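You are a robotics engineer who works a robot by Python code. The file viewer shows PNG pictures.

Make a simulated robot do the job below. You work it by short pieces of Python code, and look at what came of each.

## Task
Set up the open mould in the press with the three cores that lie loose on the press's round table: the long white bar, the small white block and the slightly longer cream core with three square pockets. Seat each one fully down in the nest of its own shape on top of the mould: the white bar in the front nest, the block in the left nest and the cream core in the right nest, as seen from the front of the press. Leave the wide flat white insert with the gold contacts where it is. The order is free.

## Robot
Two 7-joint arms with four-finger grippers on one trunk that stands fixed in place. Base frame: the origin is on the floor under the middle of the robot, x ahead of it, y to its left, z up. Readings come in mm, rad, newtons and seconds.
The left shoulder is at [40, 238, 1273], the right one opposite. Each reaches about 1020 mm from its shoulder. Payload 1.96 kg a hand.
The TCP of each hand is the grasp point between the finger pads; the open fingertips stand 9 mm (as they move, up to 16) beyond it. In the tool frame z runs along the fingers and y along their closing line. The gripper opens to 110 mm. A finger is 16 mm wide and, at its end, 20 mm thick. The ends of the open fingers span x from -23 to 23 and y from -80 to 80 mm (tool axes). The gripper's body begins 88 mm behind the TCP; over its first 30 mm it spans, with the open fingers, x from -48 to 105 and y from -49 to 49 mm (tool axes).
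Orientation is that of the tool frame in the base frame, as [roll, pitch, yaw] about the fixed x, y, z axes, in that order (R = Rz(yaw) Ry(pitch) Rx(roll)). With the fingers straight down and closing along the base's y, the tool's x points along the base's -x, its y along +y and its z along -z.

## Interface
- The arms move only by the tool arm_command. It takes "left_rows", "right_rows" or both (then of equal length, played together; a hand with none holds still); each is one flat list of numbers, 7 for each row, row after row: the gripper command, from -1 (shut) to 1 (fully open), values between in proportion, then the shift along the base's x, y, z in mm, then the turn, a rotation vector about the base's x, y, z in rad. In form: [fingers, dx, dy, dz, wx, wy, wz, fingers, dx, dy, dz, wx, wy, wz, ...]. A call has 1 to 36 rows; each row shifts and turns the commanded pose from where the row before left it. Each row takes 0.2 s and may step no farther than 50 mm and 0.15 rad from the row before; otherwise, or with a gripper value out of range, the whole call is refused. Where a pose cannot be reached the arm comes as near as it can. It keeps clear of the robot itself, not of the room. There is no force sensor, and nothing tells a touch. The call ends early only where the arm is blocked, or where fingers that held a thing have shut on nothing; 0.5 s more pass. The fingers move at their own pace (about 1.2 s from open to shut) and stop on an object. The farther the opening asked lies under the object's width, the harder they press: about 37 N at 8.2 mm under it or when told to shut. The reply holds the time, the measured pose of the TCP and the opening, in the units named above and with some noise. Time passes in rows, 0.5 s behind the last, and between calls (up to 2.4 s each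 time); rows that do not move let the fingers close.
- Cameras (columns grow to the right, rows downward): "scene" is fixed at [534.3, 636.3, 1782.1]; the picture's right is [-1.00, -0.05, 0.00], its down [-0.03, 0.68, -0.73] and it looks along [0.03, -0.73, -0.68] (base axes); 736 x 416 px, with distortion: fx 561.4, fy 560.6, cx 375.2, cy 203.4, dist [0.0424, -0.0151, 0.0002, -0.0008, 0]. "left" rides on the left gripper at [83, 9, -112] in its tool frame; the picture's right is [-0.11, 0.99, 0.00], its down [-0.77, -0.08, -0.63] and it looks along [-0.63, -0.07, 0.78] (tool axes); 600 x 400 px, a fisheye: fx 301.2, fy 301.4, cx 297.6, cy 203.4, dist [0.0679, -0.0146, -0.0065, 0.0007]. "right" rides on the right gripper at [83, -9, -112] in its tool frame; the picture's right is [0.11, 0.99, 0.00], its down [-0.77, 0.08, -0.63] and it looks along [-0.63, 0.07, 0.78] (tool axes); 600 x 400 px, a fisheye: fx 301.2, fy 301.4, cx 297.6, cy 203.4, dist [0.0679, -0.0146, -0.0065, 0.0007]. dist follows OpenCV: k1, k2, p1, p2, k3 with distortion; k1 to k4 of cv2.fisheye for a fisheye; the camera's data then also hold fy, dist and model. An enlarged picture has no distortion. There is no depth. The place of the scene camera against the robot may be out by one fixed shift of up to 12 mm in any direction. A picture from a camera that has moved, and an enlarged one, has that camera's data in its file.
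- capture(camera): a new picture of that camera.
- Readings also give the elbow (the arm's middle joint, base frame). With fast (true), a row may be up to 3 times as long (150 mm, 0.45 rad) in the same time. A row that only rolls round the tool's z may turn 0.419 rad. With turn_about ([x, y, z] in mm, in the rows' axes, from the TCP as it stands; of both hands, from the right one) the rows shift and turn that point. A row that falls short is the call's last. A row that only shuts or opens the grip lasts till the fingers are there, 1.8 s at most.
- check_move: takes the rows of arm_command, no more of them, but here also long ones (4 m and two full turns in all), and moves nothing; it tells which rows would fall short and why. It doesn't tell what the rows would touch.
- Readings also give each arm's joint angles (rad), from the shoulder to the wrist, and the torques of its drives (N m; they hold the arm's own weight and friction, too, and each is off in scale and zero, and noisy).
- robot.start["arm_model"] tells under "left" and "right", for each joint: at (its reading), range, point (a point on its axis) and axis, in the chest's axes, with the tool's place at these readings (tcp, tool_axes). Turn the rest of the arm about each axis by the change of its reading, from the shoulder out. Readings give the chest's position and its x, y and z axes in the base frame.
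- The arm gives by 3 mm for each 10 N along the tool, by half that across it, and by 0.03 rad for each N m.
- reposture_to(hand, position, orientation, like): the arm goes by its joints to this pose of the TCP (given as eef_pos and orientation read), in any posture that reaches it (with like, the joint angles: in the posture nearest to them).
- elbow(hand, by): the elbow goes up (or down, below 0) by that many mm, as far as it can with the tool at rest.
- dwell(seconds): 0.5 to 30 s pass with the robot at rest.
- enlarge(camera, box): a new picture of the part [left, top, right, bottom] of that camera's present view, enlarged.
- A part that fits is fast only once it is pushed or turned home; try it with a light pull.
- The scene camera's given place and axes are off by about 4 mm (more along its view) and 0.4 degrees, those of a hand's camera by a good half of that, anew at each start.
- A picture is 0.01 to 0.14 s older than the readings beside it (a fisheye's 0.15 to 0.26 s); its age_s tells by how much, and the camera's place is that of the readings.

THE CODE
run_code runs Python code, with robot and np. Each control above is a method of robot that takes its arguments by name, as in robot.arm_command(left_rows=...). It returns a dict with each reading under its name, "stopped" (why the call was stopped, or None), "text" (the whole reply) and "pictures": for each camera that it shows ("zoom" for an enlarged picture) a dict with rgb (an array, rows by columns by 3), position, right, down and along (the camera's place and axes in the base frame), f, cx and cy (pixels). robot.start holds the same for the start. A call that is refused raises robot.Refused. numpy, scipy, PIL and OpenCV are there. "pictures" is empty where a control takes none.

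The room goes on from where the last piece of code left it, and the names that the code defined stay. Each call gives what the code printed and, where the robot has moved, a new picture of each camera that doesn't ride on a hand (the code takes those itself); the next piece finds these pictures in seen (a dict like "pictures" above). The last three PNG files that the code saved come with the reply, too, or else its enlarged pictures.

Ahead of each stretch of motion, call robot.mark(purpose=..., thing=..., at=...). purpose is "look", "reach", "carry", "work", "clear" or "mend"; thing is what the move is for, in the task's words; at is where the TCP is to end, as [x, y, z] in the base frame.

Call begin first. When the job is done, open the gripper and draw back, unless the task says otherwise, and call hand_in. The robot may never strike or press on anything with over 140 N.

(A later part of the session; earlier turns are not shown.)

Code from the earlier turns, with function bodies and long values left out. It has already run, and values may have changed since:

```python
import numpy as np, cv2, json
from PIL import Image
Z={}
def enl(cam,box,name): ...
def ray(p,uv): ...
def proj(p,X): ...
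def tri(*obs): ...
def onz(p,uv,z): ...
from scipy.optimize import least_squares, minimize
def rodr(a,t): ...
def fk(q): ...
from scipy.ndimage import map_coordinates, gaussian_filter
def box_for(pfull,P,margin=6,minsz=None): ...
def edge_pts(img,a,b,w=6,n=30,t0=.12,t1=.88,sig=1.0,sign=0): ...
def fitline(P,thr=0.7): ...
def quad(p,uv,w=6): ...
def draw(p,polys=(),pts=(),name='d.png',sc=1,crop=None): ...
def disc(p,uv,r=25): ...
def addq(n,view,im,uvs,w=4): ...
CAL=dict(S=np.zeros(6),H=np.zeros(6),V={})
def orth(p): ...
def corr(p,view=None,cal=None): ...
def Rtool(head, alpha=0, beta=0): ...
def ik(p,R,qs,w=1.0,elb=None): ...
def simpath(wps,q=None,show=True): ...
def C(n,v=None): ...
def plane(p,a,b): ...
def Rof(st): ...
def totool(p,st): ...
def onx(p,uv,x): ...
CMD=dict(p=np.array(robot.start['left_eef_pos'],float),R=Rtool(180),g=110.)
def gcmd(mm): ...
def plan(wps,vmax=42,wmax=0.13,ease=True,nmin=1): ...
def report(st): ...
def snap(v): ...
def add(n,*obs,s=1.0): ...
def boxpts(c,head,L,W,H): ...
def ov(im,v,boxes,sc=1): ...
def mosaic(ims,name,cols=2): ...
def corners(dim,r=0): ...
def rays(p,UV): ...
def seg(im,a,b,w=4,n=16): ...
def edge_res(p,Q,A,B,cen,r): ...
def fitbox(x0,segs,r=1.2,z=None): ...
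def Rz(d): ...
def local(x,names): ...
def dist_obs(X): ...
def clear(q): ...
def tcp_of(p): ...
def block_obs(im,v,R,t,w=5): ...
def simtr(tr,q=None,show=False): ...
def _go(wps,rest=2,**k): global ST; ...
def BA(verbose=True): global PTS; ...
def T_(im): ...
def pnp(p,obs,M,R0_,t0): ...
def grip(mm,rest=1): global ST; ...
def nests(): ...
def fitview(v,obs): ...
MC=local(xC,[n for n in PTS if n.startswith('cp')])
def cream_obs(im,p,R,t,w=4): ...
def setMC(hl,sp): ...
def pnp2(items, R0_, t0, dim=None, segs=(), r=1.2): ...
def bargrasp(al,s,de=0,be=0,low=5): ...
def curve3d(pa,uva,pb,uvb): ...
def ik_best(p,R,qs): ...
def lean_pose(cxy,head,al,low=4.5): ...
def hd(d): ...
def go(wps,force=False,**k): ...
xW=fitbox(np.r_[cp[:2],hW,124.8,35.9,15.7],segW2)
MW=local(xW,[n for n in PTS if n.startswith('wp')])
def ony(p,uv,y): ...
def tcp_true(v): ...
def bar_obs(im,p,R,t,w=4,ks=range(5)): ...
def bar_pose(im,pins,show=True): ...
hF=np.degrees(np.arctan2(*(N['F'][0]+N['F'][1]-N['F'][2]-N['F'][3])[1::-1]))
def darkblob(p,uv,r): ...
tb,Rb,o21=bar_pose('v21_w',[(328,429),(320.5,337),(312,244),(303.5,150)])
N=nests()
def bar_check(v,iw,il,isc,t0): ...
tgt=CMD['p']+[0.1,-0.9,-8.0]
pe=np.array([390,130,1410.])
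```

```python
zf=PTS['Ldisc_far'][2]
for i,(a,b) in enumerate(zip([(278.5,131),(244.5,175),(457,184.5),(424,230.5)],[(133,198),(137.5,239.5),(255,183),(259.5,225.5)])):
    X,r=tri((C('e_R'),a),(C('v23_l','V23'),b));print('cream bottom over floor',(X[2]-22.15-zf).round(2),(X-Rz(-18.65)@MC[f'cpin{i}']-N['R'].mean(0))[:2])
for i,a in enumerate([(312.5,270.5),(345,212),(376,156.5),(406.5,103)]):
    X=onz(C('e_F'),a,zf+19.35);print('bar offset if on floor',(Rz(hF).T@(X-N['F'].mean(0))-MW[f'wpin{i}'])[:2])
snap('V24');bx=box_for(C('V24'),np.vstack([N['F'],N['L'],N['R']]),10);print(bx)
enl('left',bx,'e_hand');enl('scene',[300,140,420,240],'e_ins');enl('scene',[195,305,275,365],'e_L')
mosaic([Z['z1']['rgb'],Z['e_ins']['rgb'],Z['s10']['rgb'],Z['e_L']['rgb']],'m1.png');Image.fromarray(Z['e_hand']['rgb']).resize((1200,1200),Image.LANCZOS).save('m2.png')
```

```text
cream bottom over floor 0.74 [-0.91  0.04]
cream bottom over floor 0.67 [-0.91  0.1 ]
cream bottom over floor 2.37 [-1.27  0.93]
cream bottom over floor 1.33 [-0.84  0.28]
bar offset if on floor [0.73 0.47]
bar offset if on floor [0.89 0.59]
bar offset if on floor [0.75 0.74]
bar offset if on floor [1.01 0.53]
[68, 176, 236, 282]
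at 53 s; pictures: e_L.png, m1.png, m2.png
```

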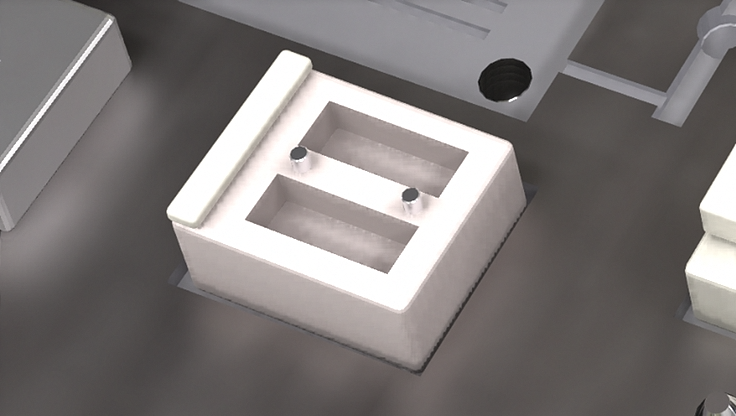

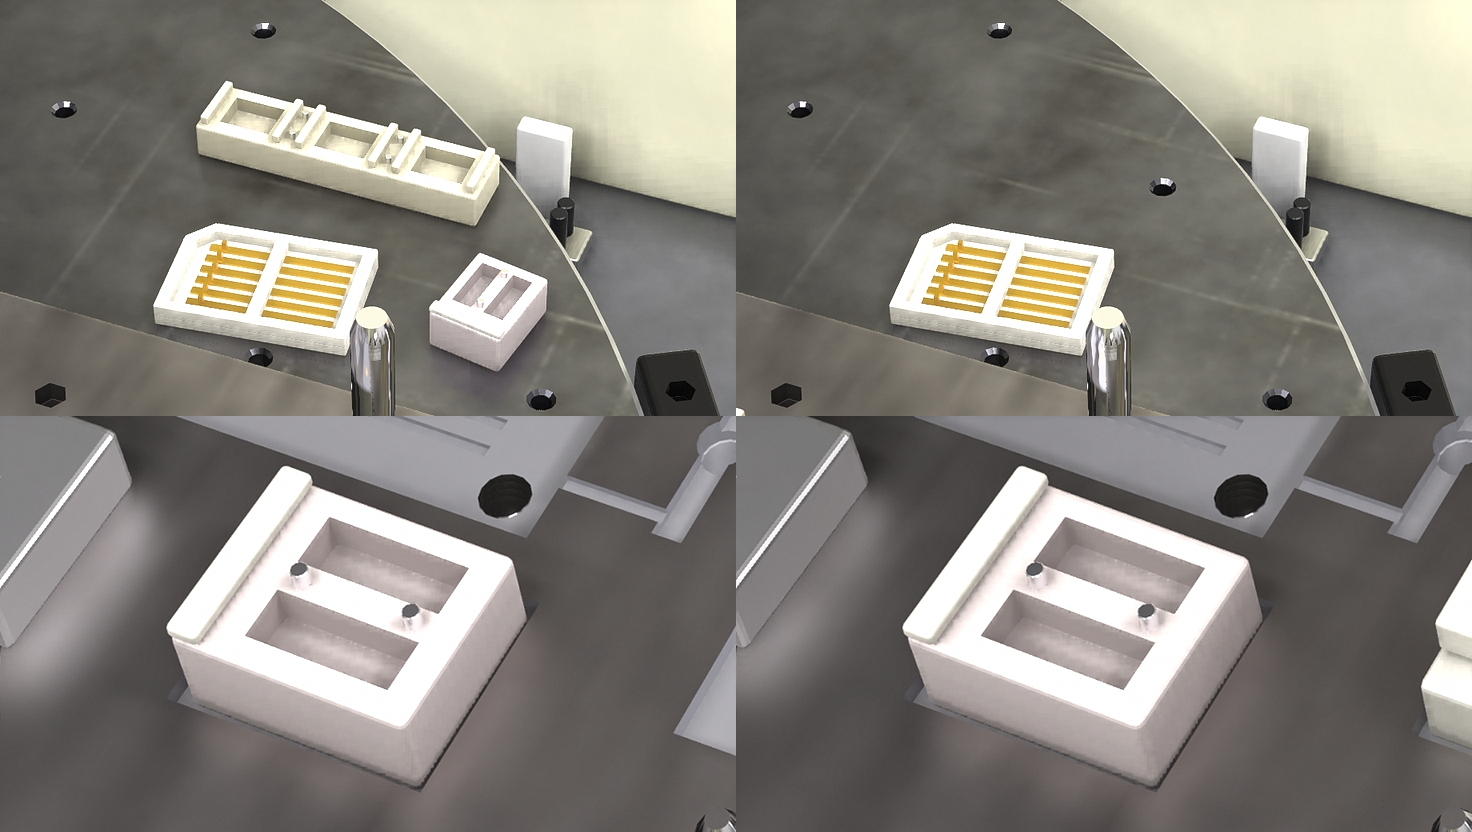

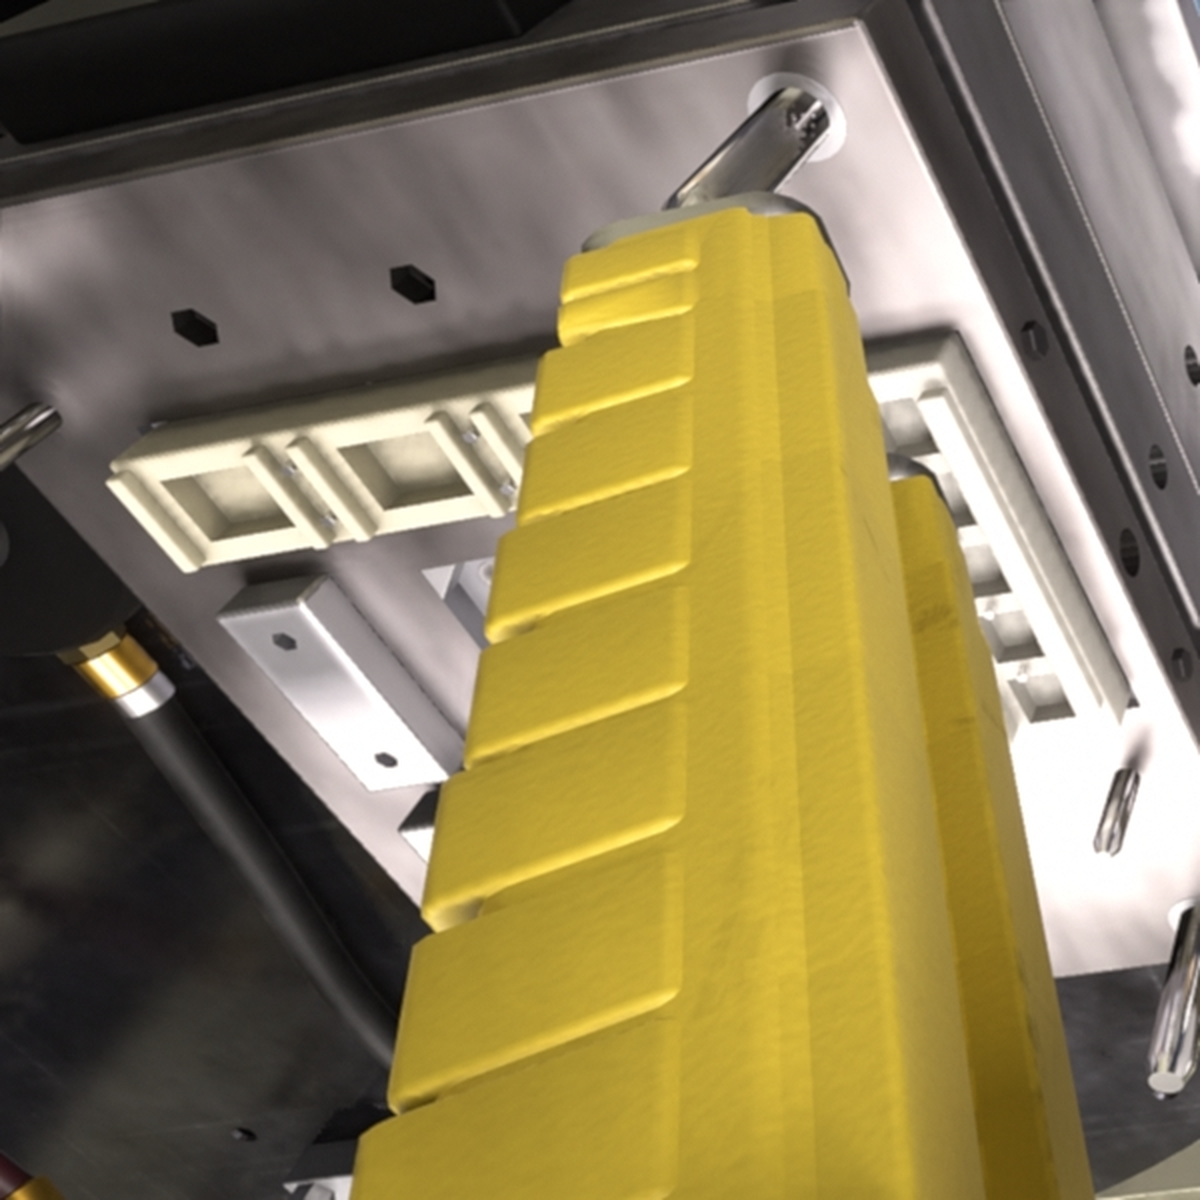

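```python
fitview('V24',[('e_hand','R6',darkblob(Z['e_hand'],(97,163),19)),('e_hand','R5',darkblob(Z['e_hand'],(206,141),19)),('e_hand','R7',(209.5,285)),('e_hand','F2',(570,353))])
ph=C('e_hand','V24');ps=C('e_R');t0=np.r_[N['R'].mean(0)[:2]+[-.3,-.4],zf];R0_=Rz(-18.65)
for k in range(3):
    P=[R0_@MC[f'p{k}{i}']+t0 for i in range(4)]
    qs_,_=quad(Z['e_R'],proj(ps,P),4)
    print(k,'offset if on floor',[(R0_.T@(onz(ps,qs_[i],zf+19.1)-N['R'].mean(0))-MC[f'p{k}{i}'])[:2].round(2).tolist() for i in(0,1)])
    if k<2:
        qh,_=quad(Z['e_hand'],proj(ph,P),3);print('   bottom over floor',[(tri((ps,qs_[i]),(ph,qh[i]))[0][2]-19.1-zf).round(2) for i in(0,1)])
```

```text
view V24 [-0.09  0.14 -0.27] [-0.01 -0.01 -0.02] [-0.3  0.1 -0.4 -0.2  0.4  0.2  0.4  0.1]
0 offset if on floor [[-0.22, -0.59], [-0.27, -0.25]]
   bottom over floor [np.float64(-0.2), np.float64(-0.44)]
1 offset if on floor [[-0.33, -0.59], [-0.37, -0.23]]
   bottom over floor [np.float64(-0.11), np.float64(-0.35)]
2 offset if on floor [[-0.45, -0.59], [-0.48, -0.24]]
at 53 s; pictures: none, as the robot has not moved
```

Request:
hand_in()

```text
Handed in.
```

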